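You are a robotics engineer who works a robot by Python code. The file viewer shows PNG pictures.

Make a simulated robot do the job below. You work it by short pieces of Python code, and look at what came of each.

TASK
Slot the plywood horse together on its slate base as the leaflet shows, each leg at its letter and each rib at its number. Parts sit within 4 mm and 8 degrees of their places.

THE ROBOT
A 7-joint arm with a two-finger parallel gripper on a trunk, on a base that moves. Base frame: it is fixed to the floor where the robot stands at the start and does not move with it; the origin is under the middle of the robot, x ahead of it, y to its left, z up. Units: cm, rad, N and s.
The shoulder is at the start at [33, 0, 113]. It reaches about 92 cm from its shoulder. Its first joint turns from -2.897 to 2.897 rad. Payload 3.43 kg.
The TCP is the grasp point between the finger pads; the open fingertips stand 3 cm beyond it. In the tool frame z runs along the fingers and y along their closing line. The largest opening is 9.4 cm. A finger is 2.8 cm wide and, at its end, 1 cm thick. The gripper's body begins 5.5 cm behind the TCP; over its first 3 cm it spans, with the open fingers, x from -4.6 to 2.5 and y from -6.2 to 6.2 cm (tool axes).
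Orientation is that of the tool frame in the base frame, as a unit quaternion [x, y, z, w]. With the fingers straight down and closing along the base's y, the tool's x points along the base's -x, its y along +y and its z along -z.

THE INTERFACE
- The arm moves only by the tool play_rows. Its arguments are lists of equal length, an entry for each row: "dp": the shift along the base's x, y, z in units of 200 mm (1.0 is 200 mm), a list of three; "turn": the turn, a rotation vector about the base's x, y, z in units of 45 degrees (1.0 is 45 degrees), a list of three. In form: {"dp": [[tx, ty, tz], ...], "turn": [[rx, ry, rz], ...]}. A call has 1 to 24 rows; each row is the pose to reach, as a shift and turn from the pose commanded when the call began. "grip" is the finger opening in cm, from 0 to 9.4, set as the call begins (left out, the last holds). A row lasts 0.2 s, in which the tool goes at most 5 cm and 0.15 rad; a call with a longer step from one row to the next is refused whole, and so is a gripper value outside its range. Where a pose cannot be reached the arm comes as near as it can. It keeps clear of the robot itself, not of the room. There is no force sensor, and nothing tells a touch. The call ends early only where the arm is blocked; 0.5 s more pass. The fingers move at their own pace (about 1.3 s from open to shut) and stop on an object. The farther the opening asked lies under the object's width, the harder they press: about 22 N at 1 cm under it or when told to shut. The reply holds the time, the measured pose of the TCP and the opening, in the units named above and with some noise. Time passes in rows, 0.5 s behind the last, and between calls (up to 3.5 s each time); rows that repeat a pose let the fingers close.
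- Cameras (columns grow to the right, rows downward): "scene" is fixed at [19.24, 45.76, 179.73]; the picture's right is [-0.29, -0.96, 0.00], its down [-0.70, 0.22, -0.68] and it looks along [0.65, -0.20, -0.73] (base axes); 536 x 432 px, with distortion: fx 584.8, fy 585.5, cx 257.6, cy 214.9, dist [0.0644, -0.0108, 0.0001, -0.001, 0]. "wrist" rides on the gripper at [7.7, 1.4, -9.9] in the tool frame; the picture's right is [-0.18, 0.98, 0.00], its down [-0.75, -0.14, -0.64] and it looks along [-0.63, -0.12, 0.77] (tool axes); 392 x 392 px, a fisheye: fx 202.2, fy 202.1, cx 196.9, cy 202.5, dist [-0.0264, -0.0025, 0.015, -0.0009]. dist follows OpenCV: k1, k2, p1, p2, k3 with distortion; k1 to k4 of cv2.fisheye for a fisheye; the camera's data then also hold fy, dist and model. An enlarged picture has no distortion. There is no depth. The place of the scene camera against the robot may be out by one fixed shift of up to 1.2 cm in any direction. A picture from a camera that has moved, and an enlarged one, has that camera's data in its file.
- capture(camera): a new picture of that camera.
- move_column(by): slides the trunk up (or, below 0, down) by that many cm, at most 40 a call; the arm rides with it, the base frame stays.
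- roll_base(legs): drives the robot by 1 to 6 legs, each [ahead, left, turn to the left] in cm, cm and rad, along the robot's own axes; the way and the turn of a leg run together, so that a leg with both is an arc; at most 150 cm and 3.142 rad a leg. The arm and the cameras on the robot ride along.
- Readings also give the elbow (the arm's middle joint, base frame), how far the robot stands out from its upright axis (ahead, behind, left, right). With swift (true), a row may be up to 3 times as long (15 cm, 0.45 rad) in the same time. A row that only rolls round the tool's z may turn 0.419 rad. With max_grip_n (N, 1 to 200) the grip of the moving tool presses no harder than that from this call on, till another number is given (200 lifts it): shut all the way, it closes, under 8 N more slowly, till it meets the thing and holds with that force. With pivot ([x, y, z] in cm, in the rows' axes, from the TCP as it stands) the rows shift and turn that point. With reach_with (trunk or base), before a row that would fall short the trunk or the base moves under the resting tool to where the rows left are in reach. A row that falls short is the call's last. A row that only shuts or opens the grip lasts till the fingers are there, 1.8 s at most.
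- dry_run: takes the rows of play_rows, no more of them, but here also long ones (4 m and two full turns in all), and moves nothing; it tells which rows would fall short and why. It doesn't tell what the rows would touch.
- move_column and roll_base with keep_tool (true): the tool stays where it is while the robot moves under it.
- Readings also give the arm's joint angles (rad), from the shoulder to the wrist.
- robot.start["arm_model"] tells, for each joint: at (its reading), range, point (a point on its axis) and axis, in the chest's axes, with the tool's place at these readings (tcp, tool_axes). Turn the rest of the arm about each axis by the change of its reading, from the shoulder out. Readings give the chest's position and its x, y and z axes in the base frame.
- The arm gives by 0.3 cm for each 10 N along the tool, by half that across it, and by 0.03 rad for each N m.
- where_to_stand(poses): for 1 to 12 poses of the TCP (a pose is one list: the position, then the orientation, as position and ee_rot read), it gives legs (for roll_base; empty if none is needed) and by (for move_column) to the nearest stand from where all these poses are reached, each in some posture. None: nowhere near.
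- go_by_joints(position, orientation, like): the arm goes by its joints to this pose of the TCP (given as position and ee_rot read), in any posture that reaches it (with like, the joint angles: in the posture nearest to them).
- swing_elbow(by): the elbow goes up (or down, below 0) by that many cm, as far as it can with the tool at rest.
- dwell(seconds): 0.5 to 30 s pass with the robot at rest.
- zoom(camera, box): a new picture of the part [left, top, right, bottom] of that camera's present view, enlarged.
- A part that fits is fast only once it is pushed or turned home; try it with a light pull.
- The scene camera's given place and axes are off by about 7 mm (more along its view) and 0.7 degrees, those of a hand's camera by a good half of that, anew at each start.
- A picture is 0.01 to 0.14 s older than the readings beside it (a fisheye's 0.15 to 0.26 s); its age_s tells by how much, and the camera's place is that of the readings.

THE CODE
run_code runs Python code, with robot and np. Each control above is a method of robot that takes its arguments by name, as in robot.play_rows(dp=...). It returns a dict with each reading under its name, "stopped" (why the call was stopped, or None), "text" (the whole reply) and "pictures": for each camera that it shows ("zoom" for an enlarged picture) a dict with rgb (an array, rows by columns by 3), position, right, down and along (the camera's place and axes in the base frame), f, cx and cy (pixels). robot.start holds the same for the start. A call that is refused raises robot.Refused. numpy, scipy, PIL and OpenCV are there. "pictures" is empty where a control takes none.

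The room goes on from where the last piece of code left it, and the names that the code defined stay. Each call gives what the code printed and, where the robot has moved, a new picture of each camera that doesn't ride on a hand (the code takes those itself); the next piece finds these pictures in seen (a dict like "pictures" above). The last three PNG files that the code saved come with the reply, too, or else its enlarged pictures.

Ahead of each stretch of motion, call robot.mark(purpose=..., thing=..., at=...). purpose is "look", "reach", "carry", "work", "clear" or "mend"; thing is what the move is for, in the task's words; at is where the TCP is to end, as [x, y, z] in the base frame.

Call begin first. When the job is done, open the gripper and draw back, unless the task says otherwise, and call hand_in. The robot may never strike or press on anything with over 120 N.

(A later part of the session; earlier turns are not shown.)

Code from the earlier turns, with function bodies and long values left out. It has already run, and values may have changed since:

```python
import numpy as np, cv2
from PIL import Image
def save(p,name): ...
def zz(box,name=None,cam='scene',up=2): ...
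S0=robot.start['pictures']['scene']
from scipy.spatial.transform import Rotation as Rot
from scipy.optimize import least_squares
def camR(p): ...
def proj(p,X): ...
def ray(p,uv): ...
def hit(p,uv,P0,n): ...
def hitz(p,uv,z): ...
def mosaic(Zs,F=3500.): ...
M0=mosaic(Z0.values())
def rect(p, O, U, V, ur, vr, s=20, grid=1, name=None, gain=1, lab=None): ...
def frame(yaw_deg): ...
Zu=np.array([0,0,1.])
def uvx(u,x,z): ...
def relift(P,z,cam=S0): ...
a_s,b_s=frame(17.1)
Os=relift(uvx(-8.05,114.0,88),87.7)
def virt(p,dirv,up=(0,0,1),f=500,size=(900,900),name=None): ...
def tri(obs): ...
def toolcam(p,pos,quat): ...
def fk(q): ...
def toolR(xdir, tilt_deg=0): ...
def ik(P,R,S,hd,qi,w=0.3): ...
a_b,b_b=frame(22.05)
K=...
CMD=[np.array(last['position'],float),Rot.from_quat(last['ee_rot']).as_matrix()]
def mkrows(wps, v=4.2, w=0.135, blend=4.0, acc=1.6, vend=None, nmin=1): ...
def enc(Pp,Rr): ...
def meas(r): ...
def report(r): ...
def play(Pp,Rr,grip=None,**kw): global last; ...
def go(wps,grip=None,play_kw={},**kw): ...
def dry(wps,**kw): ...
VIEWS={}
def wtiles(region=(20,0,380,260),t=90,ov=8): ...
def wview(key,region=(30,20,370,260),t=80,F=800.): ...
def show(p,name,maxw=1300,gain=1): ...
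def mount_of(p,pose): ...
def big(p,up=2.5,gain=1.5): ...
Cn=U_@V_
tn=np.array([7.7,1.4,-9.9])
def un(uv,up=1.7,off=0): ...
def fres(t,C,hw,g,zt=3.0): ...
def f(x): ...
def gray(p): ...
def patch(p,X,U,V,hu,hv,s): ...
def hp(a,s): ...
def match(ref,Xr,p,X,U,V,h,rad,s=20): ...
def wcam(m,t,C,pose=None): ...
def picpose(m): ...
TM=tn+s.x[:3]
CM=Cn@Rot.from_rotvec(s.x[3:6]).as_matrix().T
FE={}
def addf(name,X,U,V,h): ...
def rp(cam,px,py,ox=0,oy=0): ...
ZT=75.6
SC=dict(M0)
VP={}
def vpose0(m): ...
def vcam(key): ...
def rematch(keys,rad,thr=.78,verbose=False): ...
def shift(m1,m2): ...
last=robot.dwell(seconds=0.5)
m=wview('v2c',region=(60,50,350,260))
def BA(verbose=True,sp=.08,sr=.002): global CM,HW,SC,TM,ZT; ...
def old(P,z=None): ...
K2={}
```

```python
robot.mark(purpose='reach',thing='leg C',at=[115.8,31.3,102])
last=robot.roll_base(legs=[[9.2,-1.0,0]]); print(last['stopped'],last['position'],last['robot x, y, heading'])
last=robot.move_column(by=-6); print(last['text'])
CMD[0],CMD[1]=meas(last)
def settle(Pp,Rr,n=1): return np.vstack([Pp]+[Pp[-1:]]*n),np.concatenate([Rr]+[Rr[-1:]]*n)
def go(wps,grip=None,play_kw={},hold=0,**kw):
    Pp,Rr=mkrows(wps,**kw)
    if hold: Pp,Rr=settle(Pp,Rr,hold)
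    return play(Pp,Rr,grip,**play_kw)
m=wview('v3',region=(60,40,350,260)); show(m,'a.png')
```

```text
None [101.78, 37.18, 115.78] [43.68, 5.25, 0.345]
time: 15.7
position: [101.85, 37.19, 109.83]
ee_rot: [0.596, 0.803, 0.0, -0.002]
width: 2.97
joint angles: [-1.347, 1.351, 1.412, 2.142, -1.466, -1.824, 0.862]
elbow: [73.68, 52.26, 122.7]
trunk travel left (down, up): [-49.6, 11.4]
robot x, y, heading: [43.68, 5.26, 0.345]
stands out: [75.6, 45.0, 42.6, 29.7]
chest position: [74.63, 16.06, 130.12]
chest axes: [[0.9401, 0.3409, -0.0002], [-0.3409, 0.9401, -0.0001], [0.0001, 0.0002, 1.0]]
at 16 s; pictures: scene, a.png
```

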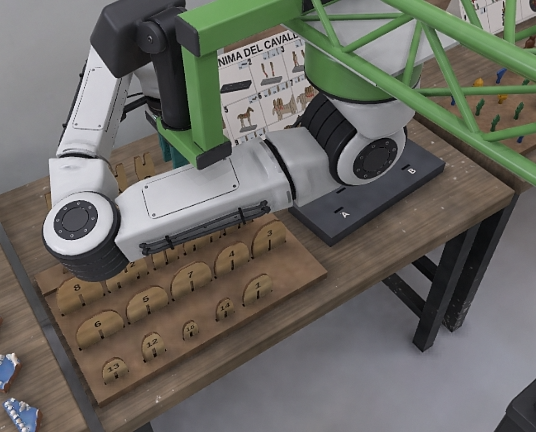

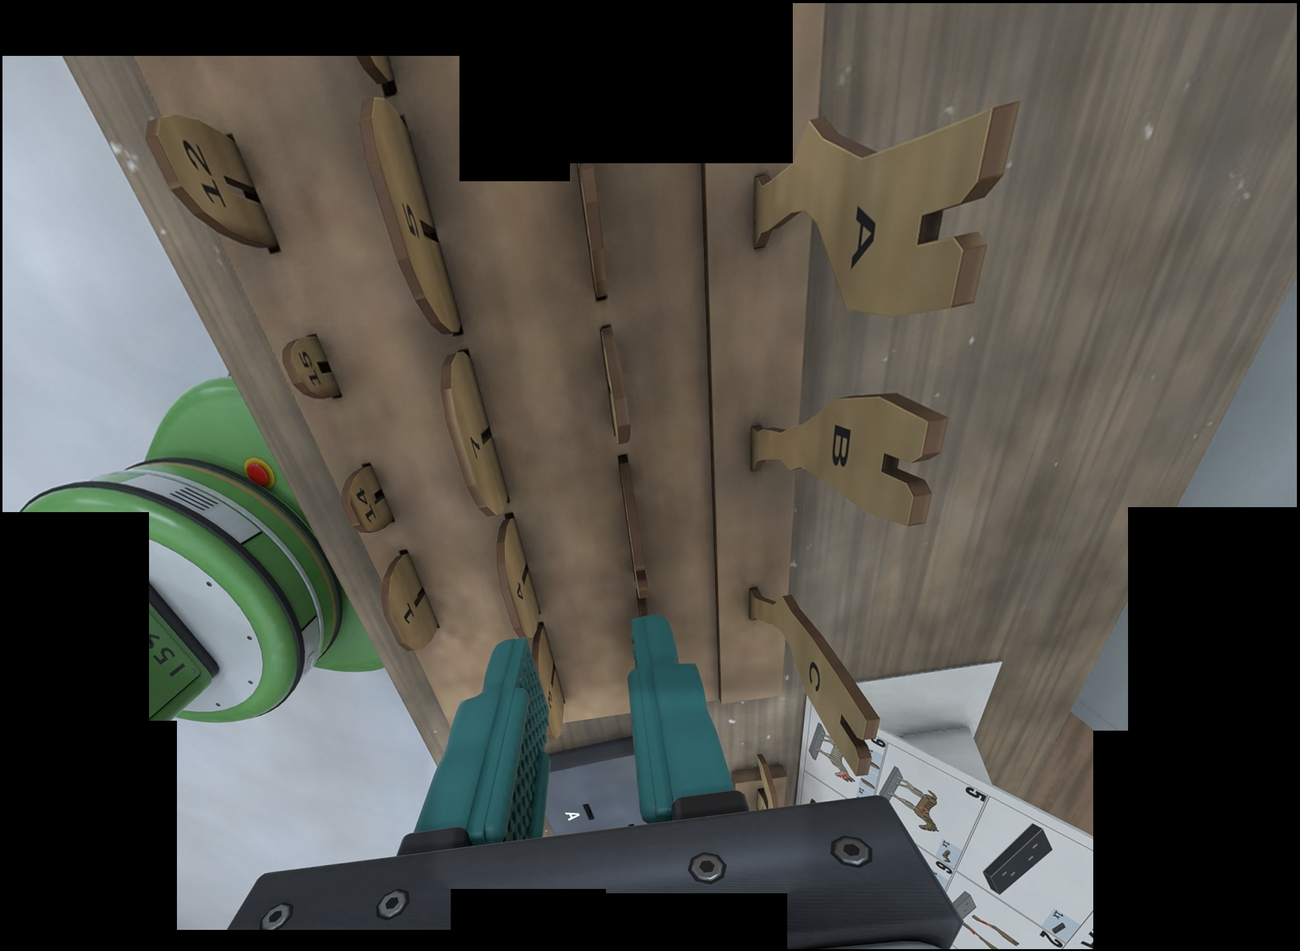

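```python
def addo(name,Xold,z,U,V,h):
    uv=proj(M0,np.asarray(Xold,float)); X=hitz(SC,uv,z); FE[name]=dict(X=X,U=U,V=V,h=h,uv=uv,obs={},Xs=X+[0,0,75.6-ZT])
ZS=ZT+3.2
for n,(u,x) in dict(A=(-2.45,95.55),B=(17.35,103.7),C=(-1.15,104.4),D=(10.35,109.1)).items(): addo('sl'+n,uvx(u,x,88),ZS,a_b,b_b,(1.2,1.2))
for n,(u,v) in {1:(.7,2.5),2:(3.05,4.4),3:(5.45,2.4),4:(7.85,2.1),5:(10.2,2.0),6:(12.55,2.0),7:(14.9,2.25),8:(17.3,2.7),9:(19.65,5.65),10:(21.95,5.5),11:(24.35,8.15),12:(26.6,13.3),13:(28.95,13.95),14:(31.4,12.5),15:(33.8,9.85)}.items():
    P=Os+u*a_s+v*Zu; addo('sp%d'%n,P,ZT+(P[2]-85.5)*1.1,a_s,Zu,(.9,.8))
# leaflet plane
c0=hitz(SC,proj(M0,ray(S0,np.array([239.5,176.]))*100+S0['position']),ZT)
tl_=ray(SC,proj(M0,ray(S0,np.array([205.,60.]))*100+S0['position'])); tr_=ray(SC,proj(M0,ray(S0,np.array([341.5,10.5]))*100+S0['position']))
def f(x):
    A=SC['position']+tl_*x[0];B=SC['position']+tr_*x[1]; return [A[2]-B[2],(A-c0)@(B-A)/30]
s=least_squares(f,[120,140]); A=SC['position']+tl_*s.x[0];B=SC['position']+tr_*s.x[1]; print(c0,A,B)
Ul=(B-A)/np.linalg.norm(B-A); Vl=(A-c0)/np.linalg.norm(A-c0); print(Ul,Vl,np.linalg.norm(B-A),np.linalg.norm(A-c0))
im=rect(SC,c0,Ul,Vl,(0,36),(0,28),s=20,grid=0); g=cv2.cvtColor(im,cv2.COLOR_RGB2GRAY)
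mask=np.zeros(g.shape,np.uint8); mask[25:-25,25:-25]=255; mask[290:,160:]=0; mask[:,640:]=0
pts=cv2.goodFeaturesToTrack(cv2.GaussianBlur(g,(0,0),2),36,.05,50,mask=mask,blockSize=15)[:,0]
for k,(i,j) in enumerate(pts):
    X=c0+i/20*Ul+(28-j/20)*Vl; FE['L%d'%k]=dict(X=X,U=Ul,V=Vl,h=(1.1,1.1),uv=proj(SC,X),obs={},Xs=X+[0,0,75.6-ZT]); cv2.circle(im,(int(i),int(j)),8,(255,0,0),1)
Image.fromarray(im).save('a.png')
rematch(['v2c','v3'],1.2,.8); BA(); rematch(['v1','v2c','v3'],.5,.8); BA()
```

```text
[126.788  19.224  76.414] [139.855  22.97  103.347] [151.161 -16.466 103.347]
[ 0.276 -0.961  0.   ] [0.433 0.124 0.893] 41.02505965316356 30.16902461786181
v2c 35 matches
v3 20 matches
mount [ 0.343  0.37  -0.431] [-2.818  5.189 -0.341] sd [0.063 0.036 0.097] [1.478 1.655 2.676] hw,g [1.415 0.109]
scene [ 0.454 -0.058  0.478] [12.741 -2.347  2.199] sd [0.467 0.248 0.364] ZT 76.50545928795721 0.3084062706514463
v1 16 med 0.008 max 0.045 [-0.462 -0.445  0.226] [ 2.  -3.1 31.2]
v2c 35 med 0.010 max 0.257 [ 0.057 -0.007  0.024] [-0.7 -0.5 -1.8]
v3 20 med 0.007 max 0.031 [-0.031  0.035 -0.041] [ 1.3 -0.2 -1.2]
fingers [ 0.8 -1.1 -0.2  2.6 -0.2  0.6 -0.7 -0.9  0.5  2.4  0.6  1.2 -0.7 -4.7]
v1 19 matches
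v2c 35 matches
v3 20 matches
mount [ 0.332  0.366 -0.438] [-3.086  5.989 -0.316] sd [0.063 0.036 0.097] [1.474 1.584 2.675] hw,g [1.414 0.109]
scene [ 0.382 -0.127  0.534] [13.532 -2.337  2.377] sd [0.466 0.244 0.363] ZT 76.43793517175422 0.307523175965371
v1 19 med 0.006 max 0.045 [-0.47  -0.482  0.219] [ 2.3 -3.1 32.3]
v2c 35 med 0.010 max 0.401 [ 0.057 -0.004  0.022] [-0.8 -0.5 -1.8]
v3 20 med 0.008 max 0.026 [-0.03   0.035 -0.039] [ 1.5 -0.3 -1.3]
fingers [ 0.8 -1.  -0.2  2.7 -0.2  0.6 -0.6 -0.8  0.5  2.4  0.5  1.1 -0.7 -4.7]
at 16 s; pictures: a.png
```

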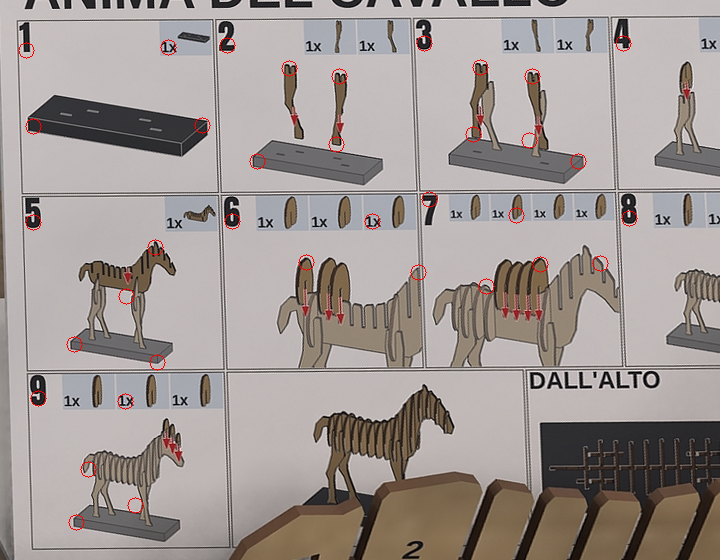

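```python
def fitline(names):
    X=np.array([FE[n]['X'] for n in names]); c=X.mean(0); d=np.linalg.svd((X-c)[:,:2])[2][0]; d*=-np.sign(d[1]); yaw=np.degrees(np.arctan2(d[0],-d[1])); a,b=frame(yaw); return yaw,c,(X-c)@b,X[:,2]
print(fitline(['legD','legA','legB','legC'])); print(fitline([n for n in('rib8','rib2a','rib2b','rib11','rib9a','rib10')]))
yl,_,_,_=fitline(['legD','legA','legB','legC']); a_r,b_r=frame(yl); Rleg=toolR(-a_r)
P=FE['legC']['X']+0.3*b_r; P[2]=107
go([(P,Rleg)],hold=2)
m=wview('v4',region=(60,40,350,260)); show(m,'a.png'); rematch(['v4'],.7,.8); BA()
```

```text
(np.float64(16.509763596351046), array([111.259,  45.863,  95.3  ]), array([-0.001, -0.007,  0.014, -0.006]), array([95.353, 95.318, 95.275, 95.254]))
(np.float64(16.574685638447733), array([101.828,  44.383,  86.037]), array([-0.012,  0.007,  0.009, -0.001,  0.002, -0.005]), array([84.892, 83.808, 83.798, 89.099, 85.685, 88.941]))
t 17.4 pos [115.91  31.31 106.82] err [ 0.031 -0.002 -0.18 ] rot err [ 1.  2. -2.] w 2.97 q [-0.93  1.44  1.52  1.81 -1.45 -1.66  0.76] elb [ 89.  50. 125.] chest 129.84 
v4 13 matches
mount [ 0.327  0.372 -0.436] [-2.699  6.195 -0.217] sd [0.062 0.032 0.097] [1.215 1.408 2.398] hw,g [1.413 0.108]
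scene [-0.066 -0.18   0.859] [13.644 -2.117  2.98 ] sd [0.322 0.226 0.258] ZT 76.09536185381786 0.20381941638254933
v1 19 med 0.007 max 0.045 [-0.599 -0.353  0.203] [ 2.4 -3.3 33. ]
v2c 35 med 0.009 max 0.403 [ 0.054 -0.016 -0.001] [-0.8 -0.7 -1.2]
v3 20 med 0.008 max 0.026 [ 0.017  0.04  -0.1  ] [ 1.5 -0.5 -0.5]
v4 13 med 0.007 max 0.039 [-0.033 -0.     0.083] [-0.1  0.5 -1.4]
fingers [ 0.8 -1.1 -0.2  2.6 -0.3  0.6 -0.7 -0.8  0.5  2.4  0.5  1.2 -0.6 -4.7]
at 17 s; pictures: scene, a.png
```

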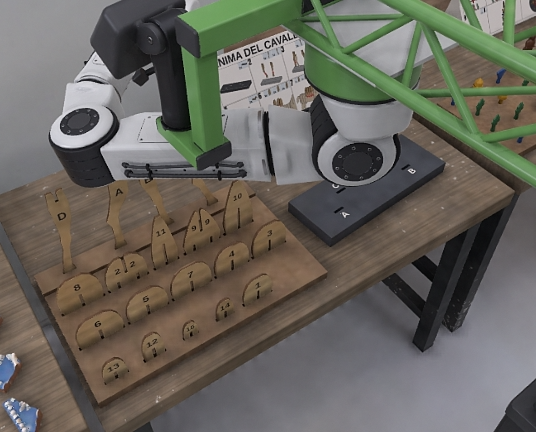

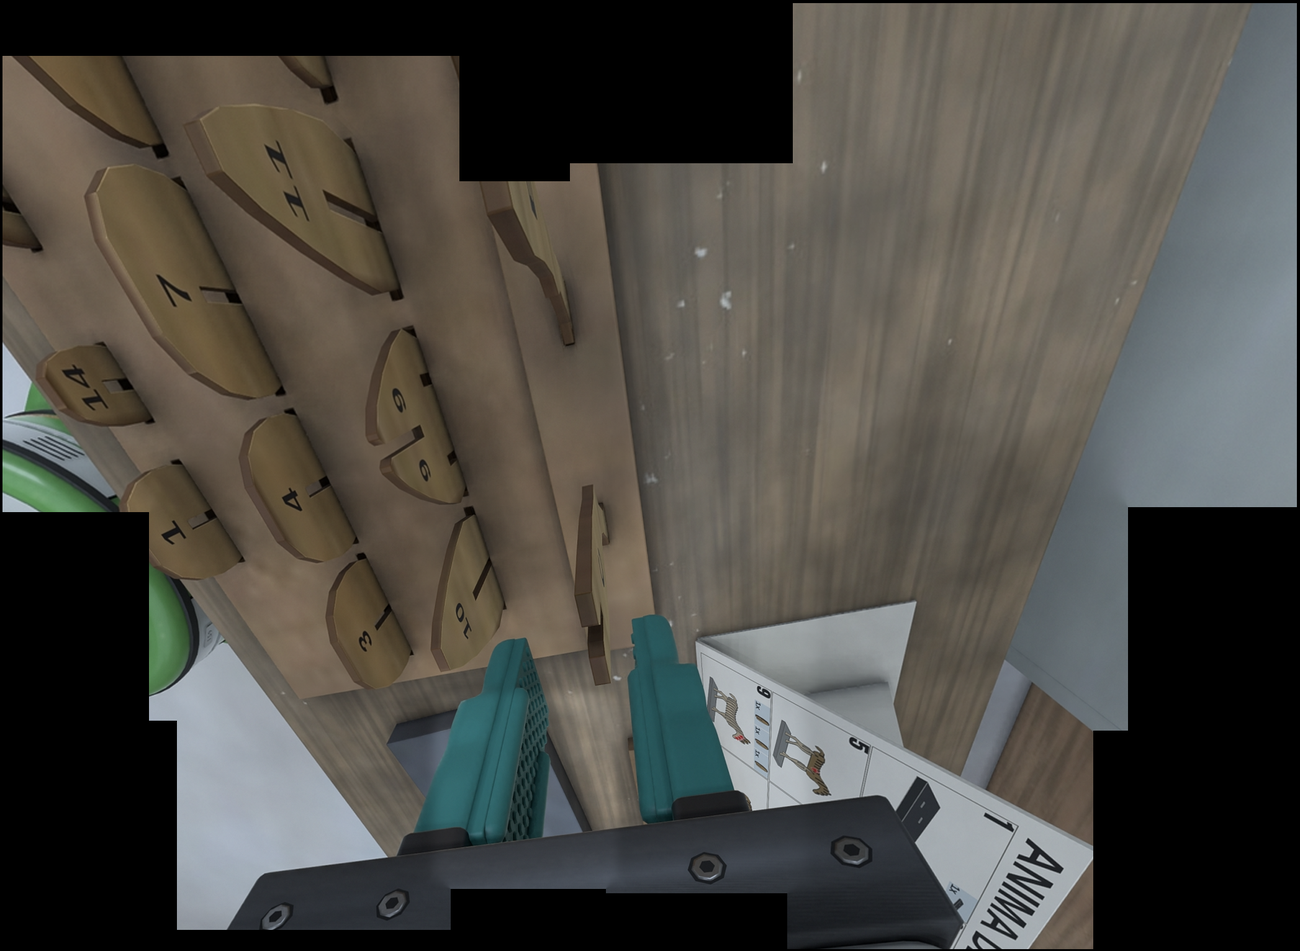

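```python
def rackframes():
    global a_r,b_r,OL,OR3
    yl,c,res,z=fitline(['legD','legA','legB','legC']); a_r,b_r=frame(yl); OL=c.copy(); OL[2]=ZT; print('legs yaw',yl,res,z)
rackframes()
_=rect(SC,OL,a_r,Zu,(-21,21),(1,27),s=32,grid=1,lab=2,name='a.png')
def prof(p,A,B,n=None,wdir=None,w=.15,step=.01):
    A,B=np.asarray(A,float),np.asarray(B,float); L=np.linalg.norm(B-A); t=np.arange(0,L,step); d=(B-A)/L
    ws=np.linspace(-w,w,9); X=A+t[None,:,None]*d+ws[:,None,None]*np.asarray(wdir)
    m=proj(p,X).astype(np.float32); return t,cv2.remap(p['rgb'].astype(np.float32),m[...,0],m[...,1],cv2.INTER_CUBIC).mean(0)
def draw(p,segs,box=None,up=1,name=None,gain=1.3,col=(255,0,255)):
    im=np.clip(p['rgb']*float(gain),0,255).astype(np.uint8)
    x0,y0,x1,y1=box if box is not None else (0,0,im.shape[1],im.shape[0])
    M=np.array([[up,0,-x0*up],[0,up,-y0*up]],float); im=cv2.warpAffine(im,M,(int((x1-x0)*up),int((y1-y0)*up)),flags=cv2.INTER_CUBIC)
    for S in segs:
        c=col
        if isinstance(S,tuple): S,c=S
        uv=(proj(p,np.array(S))-[x0,y0])*up; cv2.polylines(im,[(uv*16).round().astype(np.int32)],False,c,1,cv2.LINE_AA,4)
    if name: Image.fromarray(im).save(name)
    return im
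a=rect(SC,OL,a_r,Zu,(12,20),(21,27),s=80,grid=.5,lab=1);b=rect(SC,OL,a_r,Zu,(15,23),(1,7),s=80,grid=.5,lab=1)
Image.fromarray(np.hstack([a,b])).save('b.png')
```

```text
legs yaw 16.54242539758173 [-0.001 -0.007  0.014 -0.006] [95.133 95.096 95.052 95.03 ]
at 17 s; pictures: a.png, b.png
```

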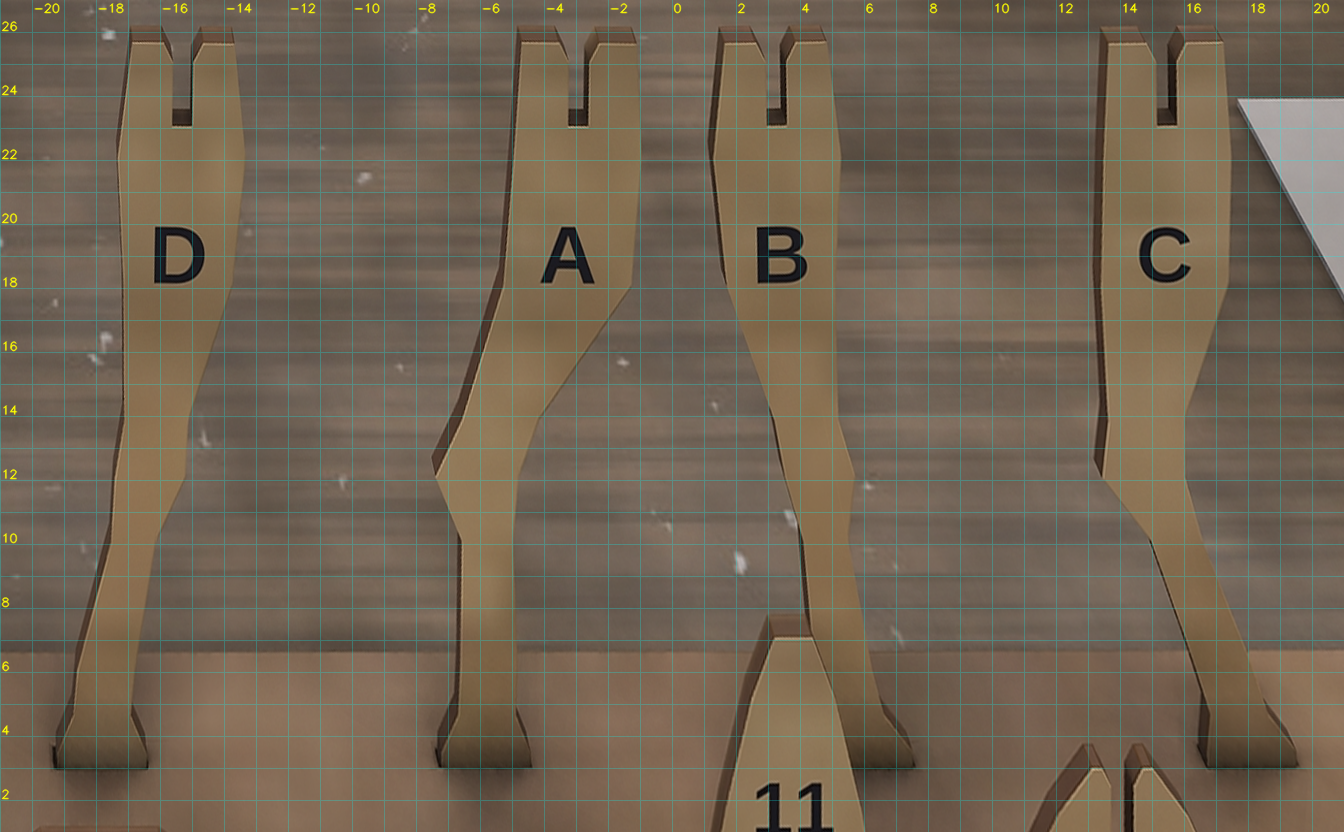

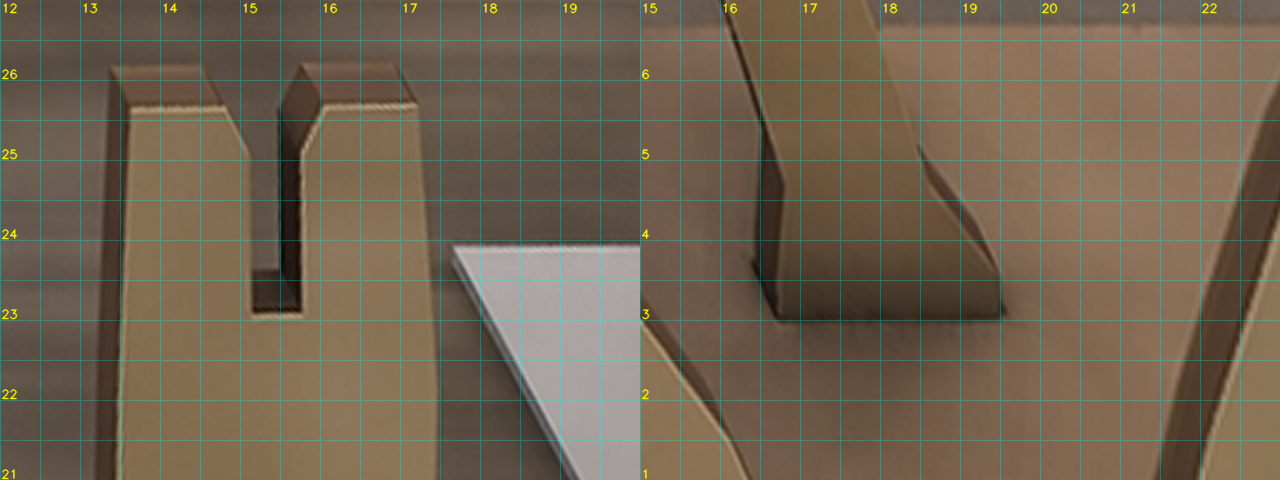

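```python
def locate(key,rad=.5,thr=.8,quiet=False,sp=.15,sr=.004):
    m=VIEWS[key]; VP.pop(key,None)
    for it,rr in enumerate((rad,.2)):
        import io,contextlib
        with contextlib.redirect_stdout(io.StringIO()): rematch([key],rr,thr)
        ns=[n for n,F in FE.items() if key in F['obs'] and (n[0]=='t' or len(F['obs'])>1)]
        P0,R0=vpose0(m)
        if len(ns)<3: print('few marks',ns); VP[key]=(P0,R0); return VP[key]
        X=np.array([FE[n]['X'] for n in ns]); uv=np.array([FE[n]['obs'][key] for n in ns])
        def res(x):
            q=wcam(m,TM,CM,(P0+x[:3],Rot.from_rotvec(x[3:]).as_matrix()@R0)); d=ray(q,uv); e=X-q['position']; return e-(e*d).sum(1)[:,None]*d
        def f(x):
            e=res(x)/.02; nr=np.linalg.norm(e,axis=1,keepdims=True)+1e-9
            return np.r_[(e*np.sqrt(np.log1p((nr/1.5)**2))*1.5/nr).ravel(),x[:3]/sp,x[3:]/sr]
        s=least_squares(f,np.zeros(6),x_scale='jac'); x=s.x; VP[key]=(P0+x[:3],Rot.from_rotvec(x[3:]).as_matrix()@R0)
    sd=np.sqrt(np.diag(np.linalg.inv(s.jac.T@s.jac))); e=np.linalg.norm(res(x),axis=1); P,R=VP[key]
    if not quiet: print(key,len(ns),'marks med %.3f'%np.median(e),'pos',P,'vs reading',x[:3],(x[3:]*1000).round(1),'vs cmd',P-m['cmd'][0],(Rot.from_matrix(R@m['cmd'][1].T).as_rotvec()*1000).round(1),'sd',sd[:3])
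    return VP[key]
def aim(P,R,key):
    # command that brings the seen pose to (P,R)
    Pv,Rv=VP[key]; Pc,Rc=VIEWS[key]['cmd']; return np.asarray(P)+(Pc-Pv), R@Rv.T@Rc
locate('v4')
LEGU=dict(D=-15.32,A=-2.93,B=3.27,C=15.46); LEGTOP=25.67
def leggrip(n): return OL+LEGU[n]*a_r+0.3*b_r+(LEGTOP-2.0)*Zu
Rleg=toolR(-a_r); P,R=aim(leggrip('C'),Rleg,'v4'); print(leggrip('C'),P)
go([(P,R)],grip=1.6,hold=2,v=2.5)
m=wview('c1',region=(60,40,350,260)); locate('c1'); show(m,'a.png')
Pv,Rv=VP['c1']; print('leg in tool',Rv.T@(leggrip('C')-Pv))
```

```text
v4 13 marks med 0.006 pos [115.861  31.382 106.978] vs reading [-0.035 -0.005  0.084] [ 0.   0.4 -1.3] vs cmd [-0.018  0.07  -0.022] [ 1.4  2.  -2.7] sd [0.03  0.043 0.019]
[116.052  31.143  99.765] [116.07   31.072  99.788]
t 19.0 pos [115.96  31.19  99.95] err [-0.11   0.118  0.162] rot err [-3.  0. -2.] w 1.59 q [-0.93  1.33  1.62  1.78 -1.33 -1.57  0.78] elb [ 88.  49. 121.] chest 130.22 
c1 10 marks med 0.009 pos [116.05   31.207  99.882] vs reading [ 0.06   0.015 -0.076] [ 1.  -1.5  0.2] vs cmd [-0.02   0.135  0.094] [-0.6 -0.6 -0.4] sd [0.023 0.031 0.019]
leg in tool [-0.062 -0.017  0.117]
at 19 s; pictures: scene, a.png
```

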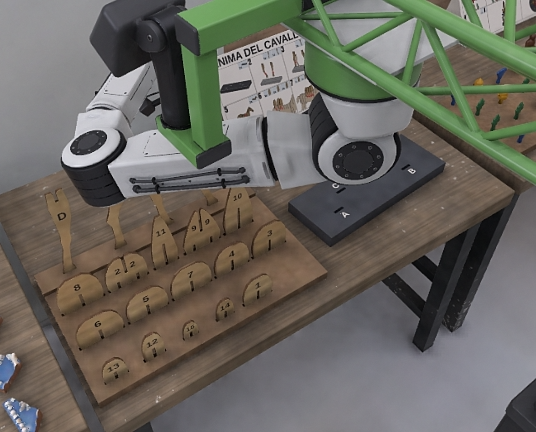

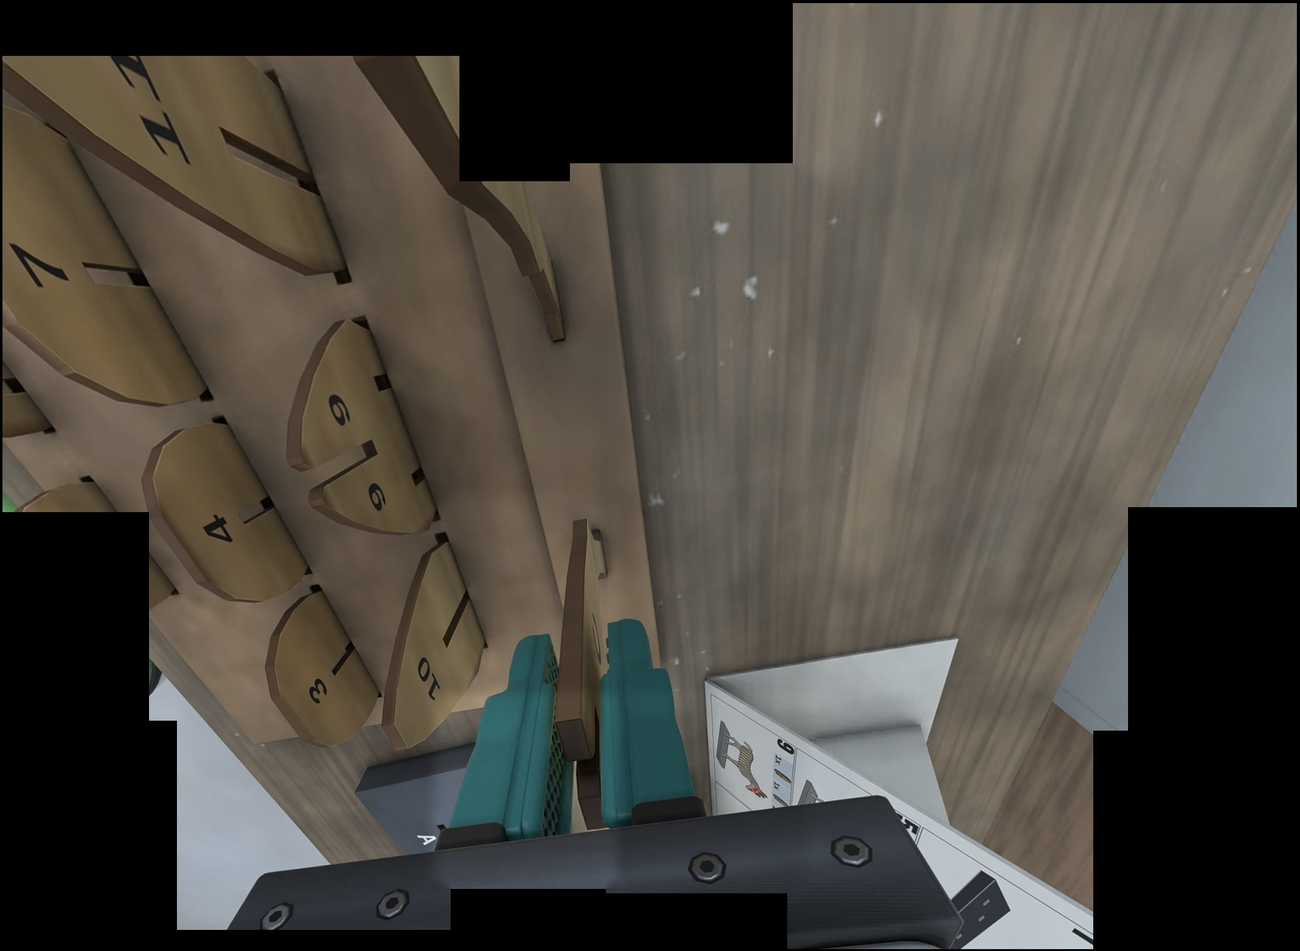

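```python
def grip(w,n=1,**kw): return play(np.array([CMD[0]]*n),np.array([CMD[1]]*n),grip=w,**kw)
grip(0)
m=wview('c2',region=(60,40,350,260)); locate('c2')
def handzoom(box=(160,140,230,210)): return robot.zoom(camera='wrist',box=list(box))['pictures']['zoom']
h_c2=handzoom(); 
robot.mark(purpose='carry',thing='leg C',at=[111,0,102])
go([(CMD[0]+[0,0,4.0],None)],v=1.5,hold=1)
m=wview('c3',region=(60,40,350,260)); VIEWS['c3']['t']=1; FE['legC']['gone']=1; locate('c3'); h_c3=handzoom()
Image.fromarray(np.hstack([big(h_c2,1.7,1.3),big(h_c3,1.7,1.3)])).save('a.png')
```

```text
t 20.0 pos [115.98  31.2   99.92] err [-0.09   0.128  0.132] rot err [-3.  0. -2.] w 0.98 q [-0.93  1.33  1.62  1.77 -1.33 -1.57  0.78] elb [ 88.  49. 121.] chest 130.22 
c2 10 marks med 0.008 pos [116.058  31.22   99.912] vs reading [ 0.05   0.014 -0.011] [ 1.2 -1.3  0.2] vs cmd [-0.012  0.148  0.125] [-0.5 -0.3 -0.4] sd [0.023 0.031 0.019]
t 21.0 pos [116.02  30.98 104.05] err [-0.05  -0.092  0.262] rot err [-3.  0. -2.] w 0.98 q [-0.93  1.4   1.57  1.8  -1.41 -1.61  0.76] elb [ 89.  50. 124.] chest 129.86 
c3 12 marks med 0.008 pos [115.961  31.07  103.608] vs reading [-0.025  0.085 -0.389] [ 3.4 -1.4  0.3] vs cmd [-0.109 -0.002 -0.18 ] [ 0.6 -0.7 -0.3] sd [0.026 0.035 0.019]
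at 21 s; pictures: scene, a.png
```

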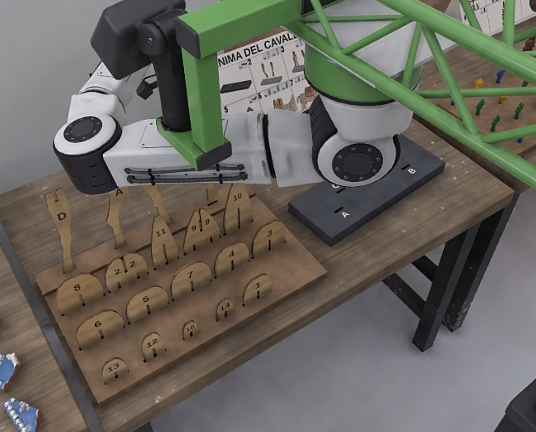

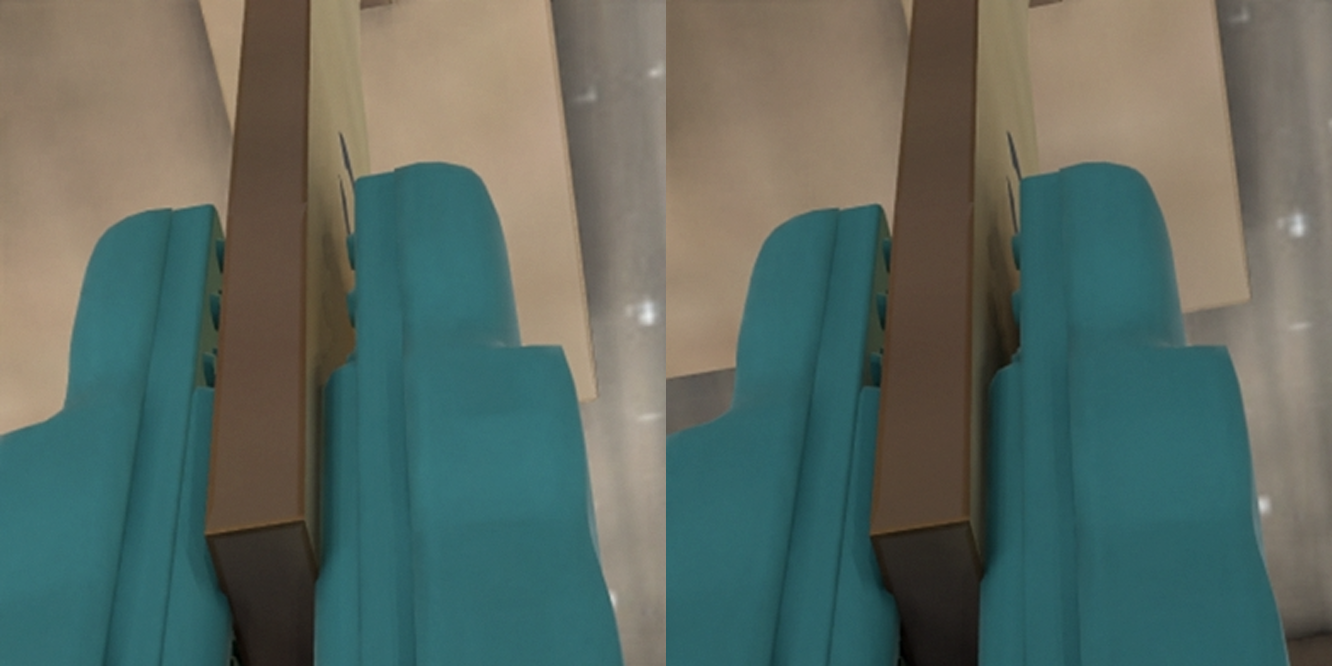

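```python
h=handzoom((165,110,230,175)); 
mc2=VIEWS['c2']; 
uv=proj(mc2,np.asarray(mc2['position'])+30*ray(robot.capture(camera='wrist')['pictures']['wrist'],np.array([197,142.])))
a=draw(mc2,[],box=(uv[0]-130,uv[1]-130,uv[0]+130,uv[1]+130),up=2.56,gain=1.4)
Image.fromarray(np.hstack([a[:665,:665],big(h,1.7,1.3)[:665,:665]])).save('a.png')
_=zz([165,150,255,222],'b.png')
```

```text
at 21 s; pictures: a.png, b.png
```

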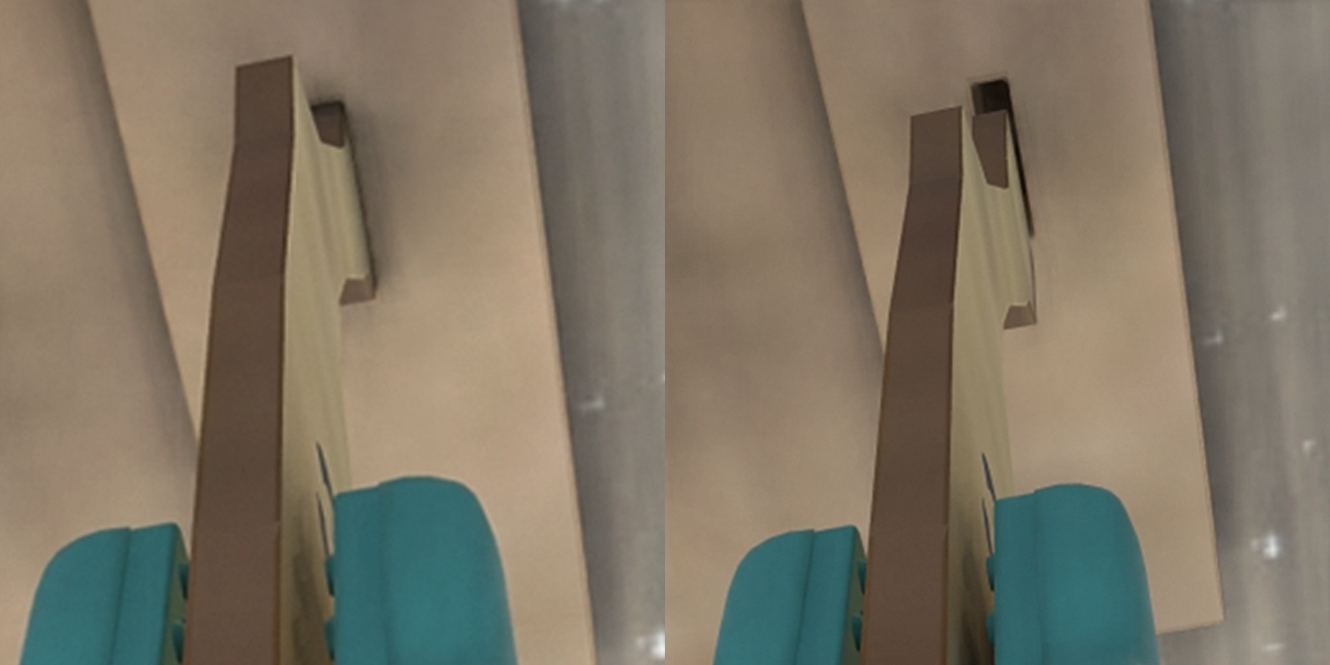

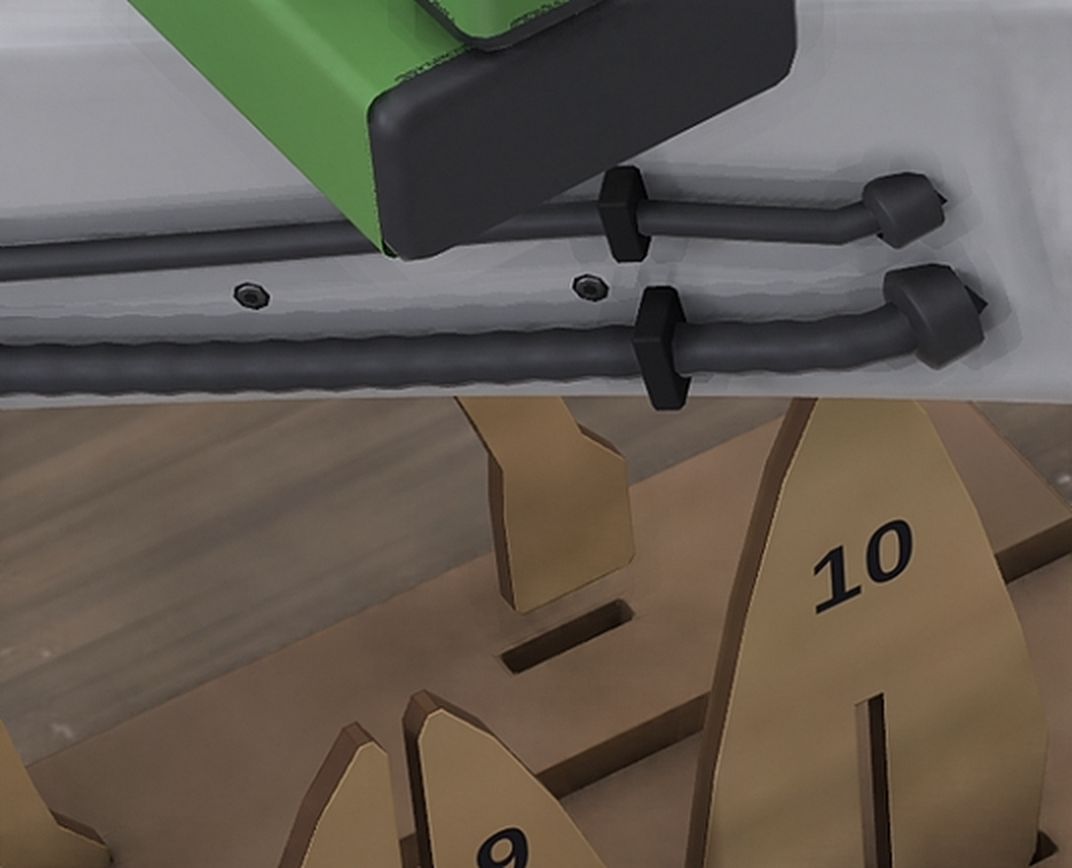

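```python
def scam(p):
    q=dict(p)
    for k in('position','right','down','along'): q[k]=SC[k]
    q.pop('g',None); return q
def sz(X,half=45):
    u,v=proj(S0,X); b=[int(np.clip(u-half,0,536-2*half)),int(np.clip(v-half*.8,0,432-1.6*half))]; b+=[b[0]+2*half,b[1]+int(1.6*half)]
    return scam(robot.zoom(camera='scene',box=b)['pictures']['zoom'])
p=sz(OL+18*a_r+5*Zu)
a=rect(p,OL,a_r,Zu,(15,22),(2,10),s=80,grid=.5,lab=1)
b=rect(p,OL+3*Zu,a_r,b_r,(15,22),(-3,5),s=80,grid=.5,lab=1)
Image.fromarray(np.hstack([a,b])).save('a.png')
OB=hitz(SC,proj(M0,uvx(6.6,103.4,88)),ZT+3.3); print(OB)
_=rect(SC,OB,a_b,b_b,(-22,22),(-12,9),s=30,grid=1,lab=2,name='b.png',gain=1.6)
```

```text
[111.871 -10.2    79.395]
at 21 s; pictures: a.png, b.png
```

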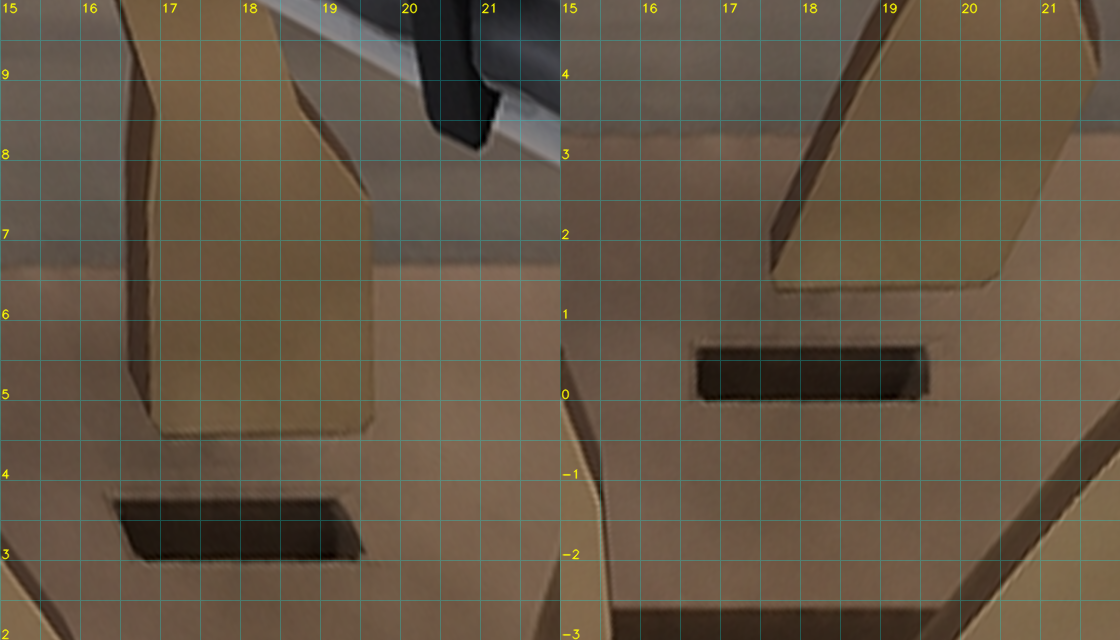

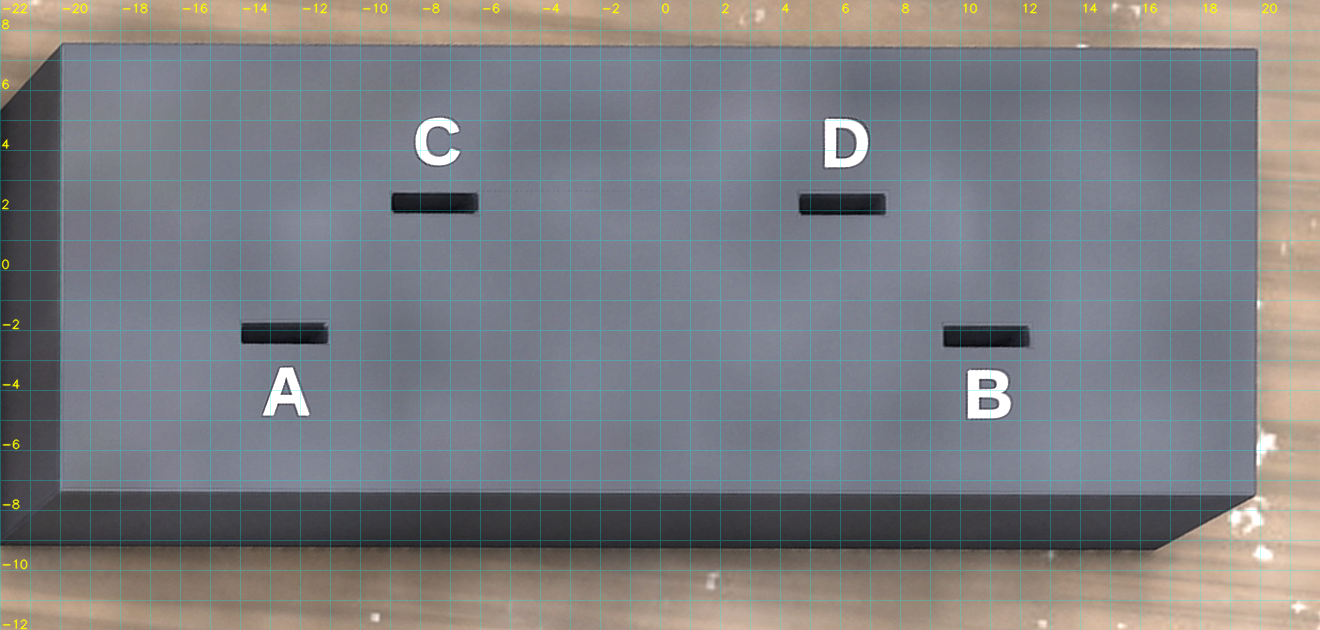

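```python
a_b,b_b=frame(21.76)
def T(P,R): M=np.eye(4); M[:3,:3]=R; M[:3,3]=P; return M
def ap(M,X): return np.asarray(X,float)@M[:3,:3].T+M[:3,3]
inv=np.linalg.inv
def Fr(O,a,lean=0): # part frame: x=a, y=b, z=up ; lean>0 tips the top toward +a
    return T(O,np.stack([a,np.cross(Zu,a),Zu],1)@Rot.from_euler('y',lean).as_matrix())
def prism(poly,closed=False,t=.3):
    poly=np.array(poly,float); 
    if closed: poly=np.vstack([poly,poly[:1]])
    f=lambda y:np.c_[poly[:,0],np.full(len(poly),y),poly[:,1]]
    return [f(-t),f(t)]+[np.array([[u,-t,v],[u,t,v]]) for u,v in poly]
rk=dict(Cl=[(13.62,25.66),(13.45,22.2),(13.42,18.1),(13.62,13.95),(13.47,12.05),(14.92,10.15),(16.3,6.1),(16.8,4.66),(16.75,3.55),(16.75,.85),(16.92,.6)],Cr=[(19.35,.64),(19.51,.88),(19.47,3.58),(18.57,4.68)])
Pv,Rv=VP['c2']; Tt=T(Pv,Rv); Track=Fr(OL+.3*b_r,a_r)
tc=dict(h); tc['position']=TM; tc['right'],tc['down'],tc['along']=CM
segs=[ap(inv(Tt)@Track,s) for k in rk for s in prism(rk[k])]
_=draw(tc,segs,box=(120,30,280,230),up=4.5,name='a.png')
```

```text
at 21 s; pictures: a.png
```

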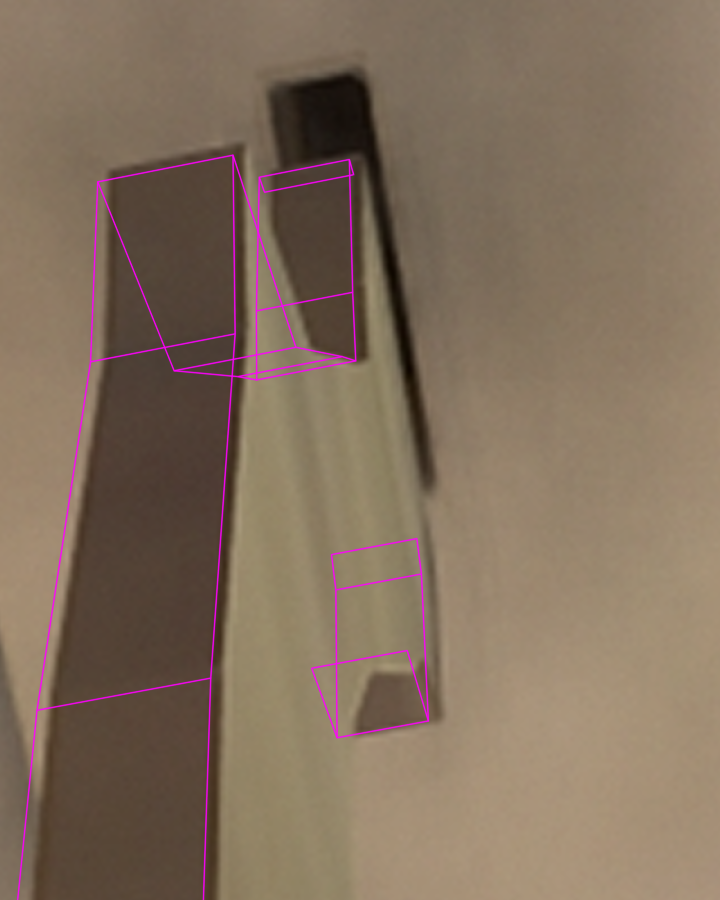

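```python
def tcam(p):
    q=dict(p); q.pop('g',None); q['position']=TM; q['right'],q['down'],q['along']=CM; return q
def fit_inhand(p,M,pts,uvs,sig=(.05,.02,.03,.01,.01,.003)):
    q=tcam(p); pts=np.array(pts,float); uvs=np.array(uvs,float)
    D=lambda x:T(x[:3],Rot.from_rotvec(x[3:]).as_matrix())
    s=least_squares(lambda x:np.r_[(proj(q,ap(D(x)@M,pts))-uvs).ravel()/.4,x/np.array(sig)],np.zeros(6),x_scale='jac')
    print('in-hand change',s.x[:3],(s.x[3:]*1000).round(1),'res px',(s.fun[:-6]*.4).round(1)); return D(s.x)@M
bx=lambda uv,box,up:np.array(uv,float)/up+box[:2]
Mrk=fit_inhand(h,inv(Tt)@Track,[(16.75,.3,.85),(19.47,.3,3.58),(13.47,.3,12.05),(13.47,-.3,12.05),(16.8,.3,4.66)],bx([(362,153),(442,719),(244,145),(109,172),(367,360)],(120,30),4.5))
# upright leg frame (origin: middle of the tab's bottom) within the rack-rectified coordinates
def legframe(uc,lean): return T([uc,0,.62],Rot.from_euler('y',lean).as_matrix())
HELD=Mrk@legframe(18.135,-.0135); print(HELD)
SLOT=dict(C=(-7.52,2.25-.04),D=(6.07,2.2+.03),A=(-12.52,-2.1-.06),B=(10.85,-2.2+.06))
def toolfor(Tpart): M=Tpart@inv(HELD); return M[:3,3],M[:3,:3]
P,R=toolfor(Fr(OB+SLOT['C'][0]*a_b+SLOT['C'][1]*b_b+1.2*Zu,a_b)); print(P)
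go([((CMD[0]+P)/2+[0,0,1.5],None),(P,R)],hold=3)
m=wview('c4',region=(60,40,350,260)); m['t']=1; show(m,'a.png'); locate('c4')
```

```text
in-hand change [ 0.051  0.012 -0.005] [-3.6 -2.1  0.5] res px [ 0.2  0.7 -0.4 -0.3 -0.   0.2 -0.1  0.1  0.3 -0.8]
[[-1.    -0.003  0.013 -2.689]
 [-0.003  1.    -0.002  0.02 ]
 [-0.013 -0.002 -1.    23.193]
 [ 0.     0.     0.     1.   ]]
[110.267  -0.177 103.822]
t 23.7 pos [110.09  -0.04 103.67] err [-0.177  0.137 -0.152] rot err [-2. -3. -3.] w 0.98 q [-0.23  1.32  1.55  1.98 -1.35 -1.7  -0.19] elb [107.  32. 121.] chest 130.06 
c4 23 marks med 0.008 pos [110.193   0.051 103.71 ] vs reading [0.011 0.063 0.001] [ 1.5 -1.2 -0.4] vs cmd [-0.074  0.229 -0.112] [-0.2 -4.5 -1.7] sd [0.022 0.017 0.01 ]
at 24 s; pictures: scene, a.png
```

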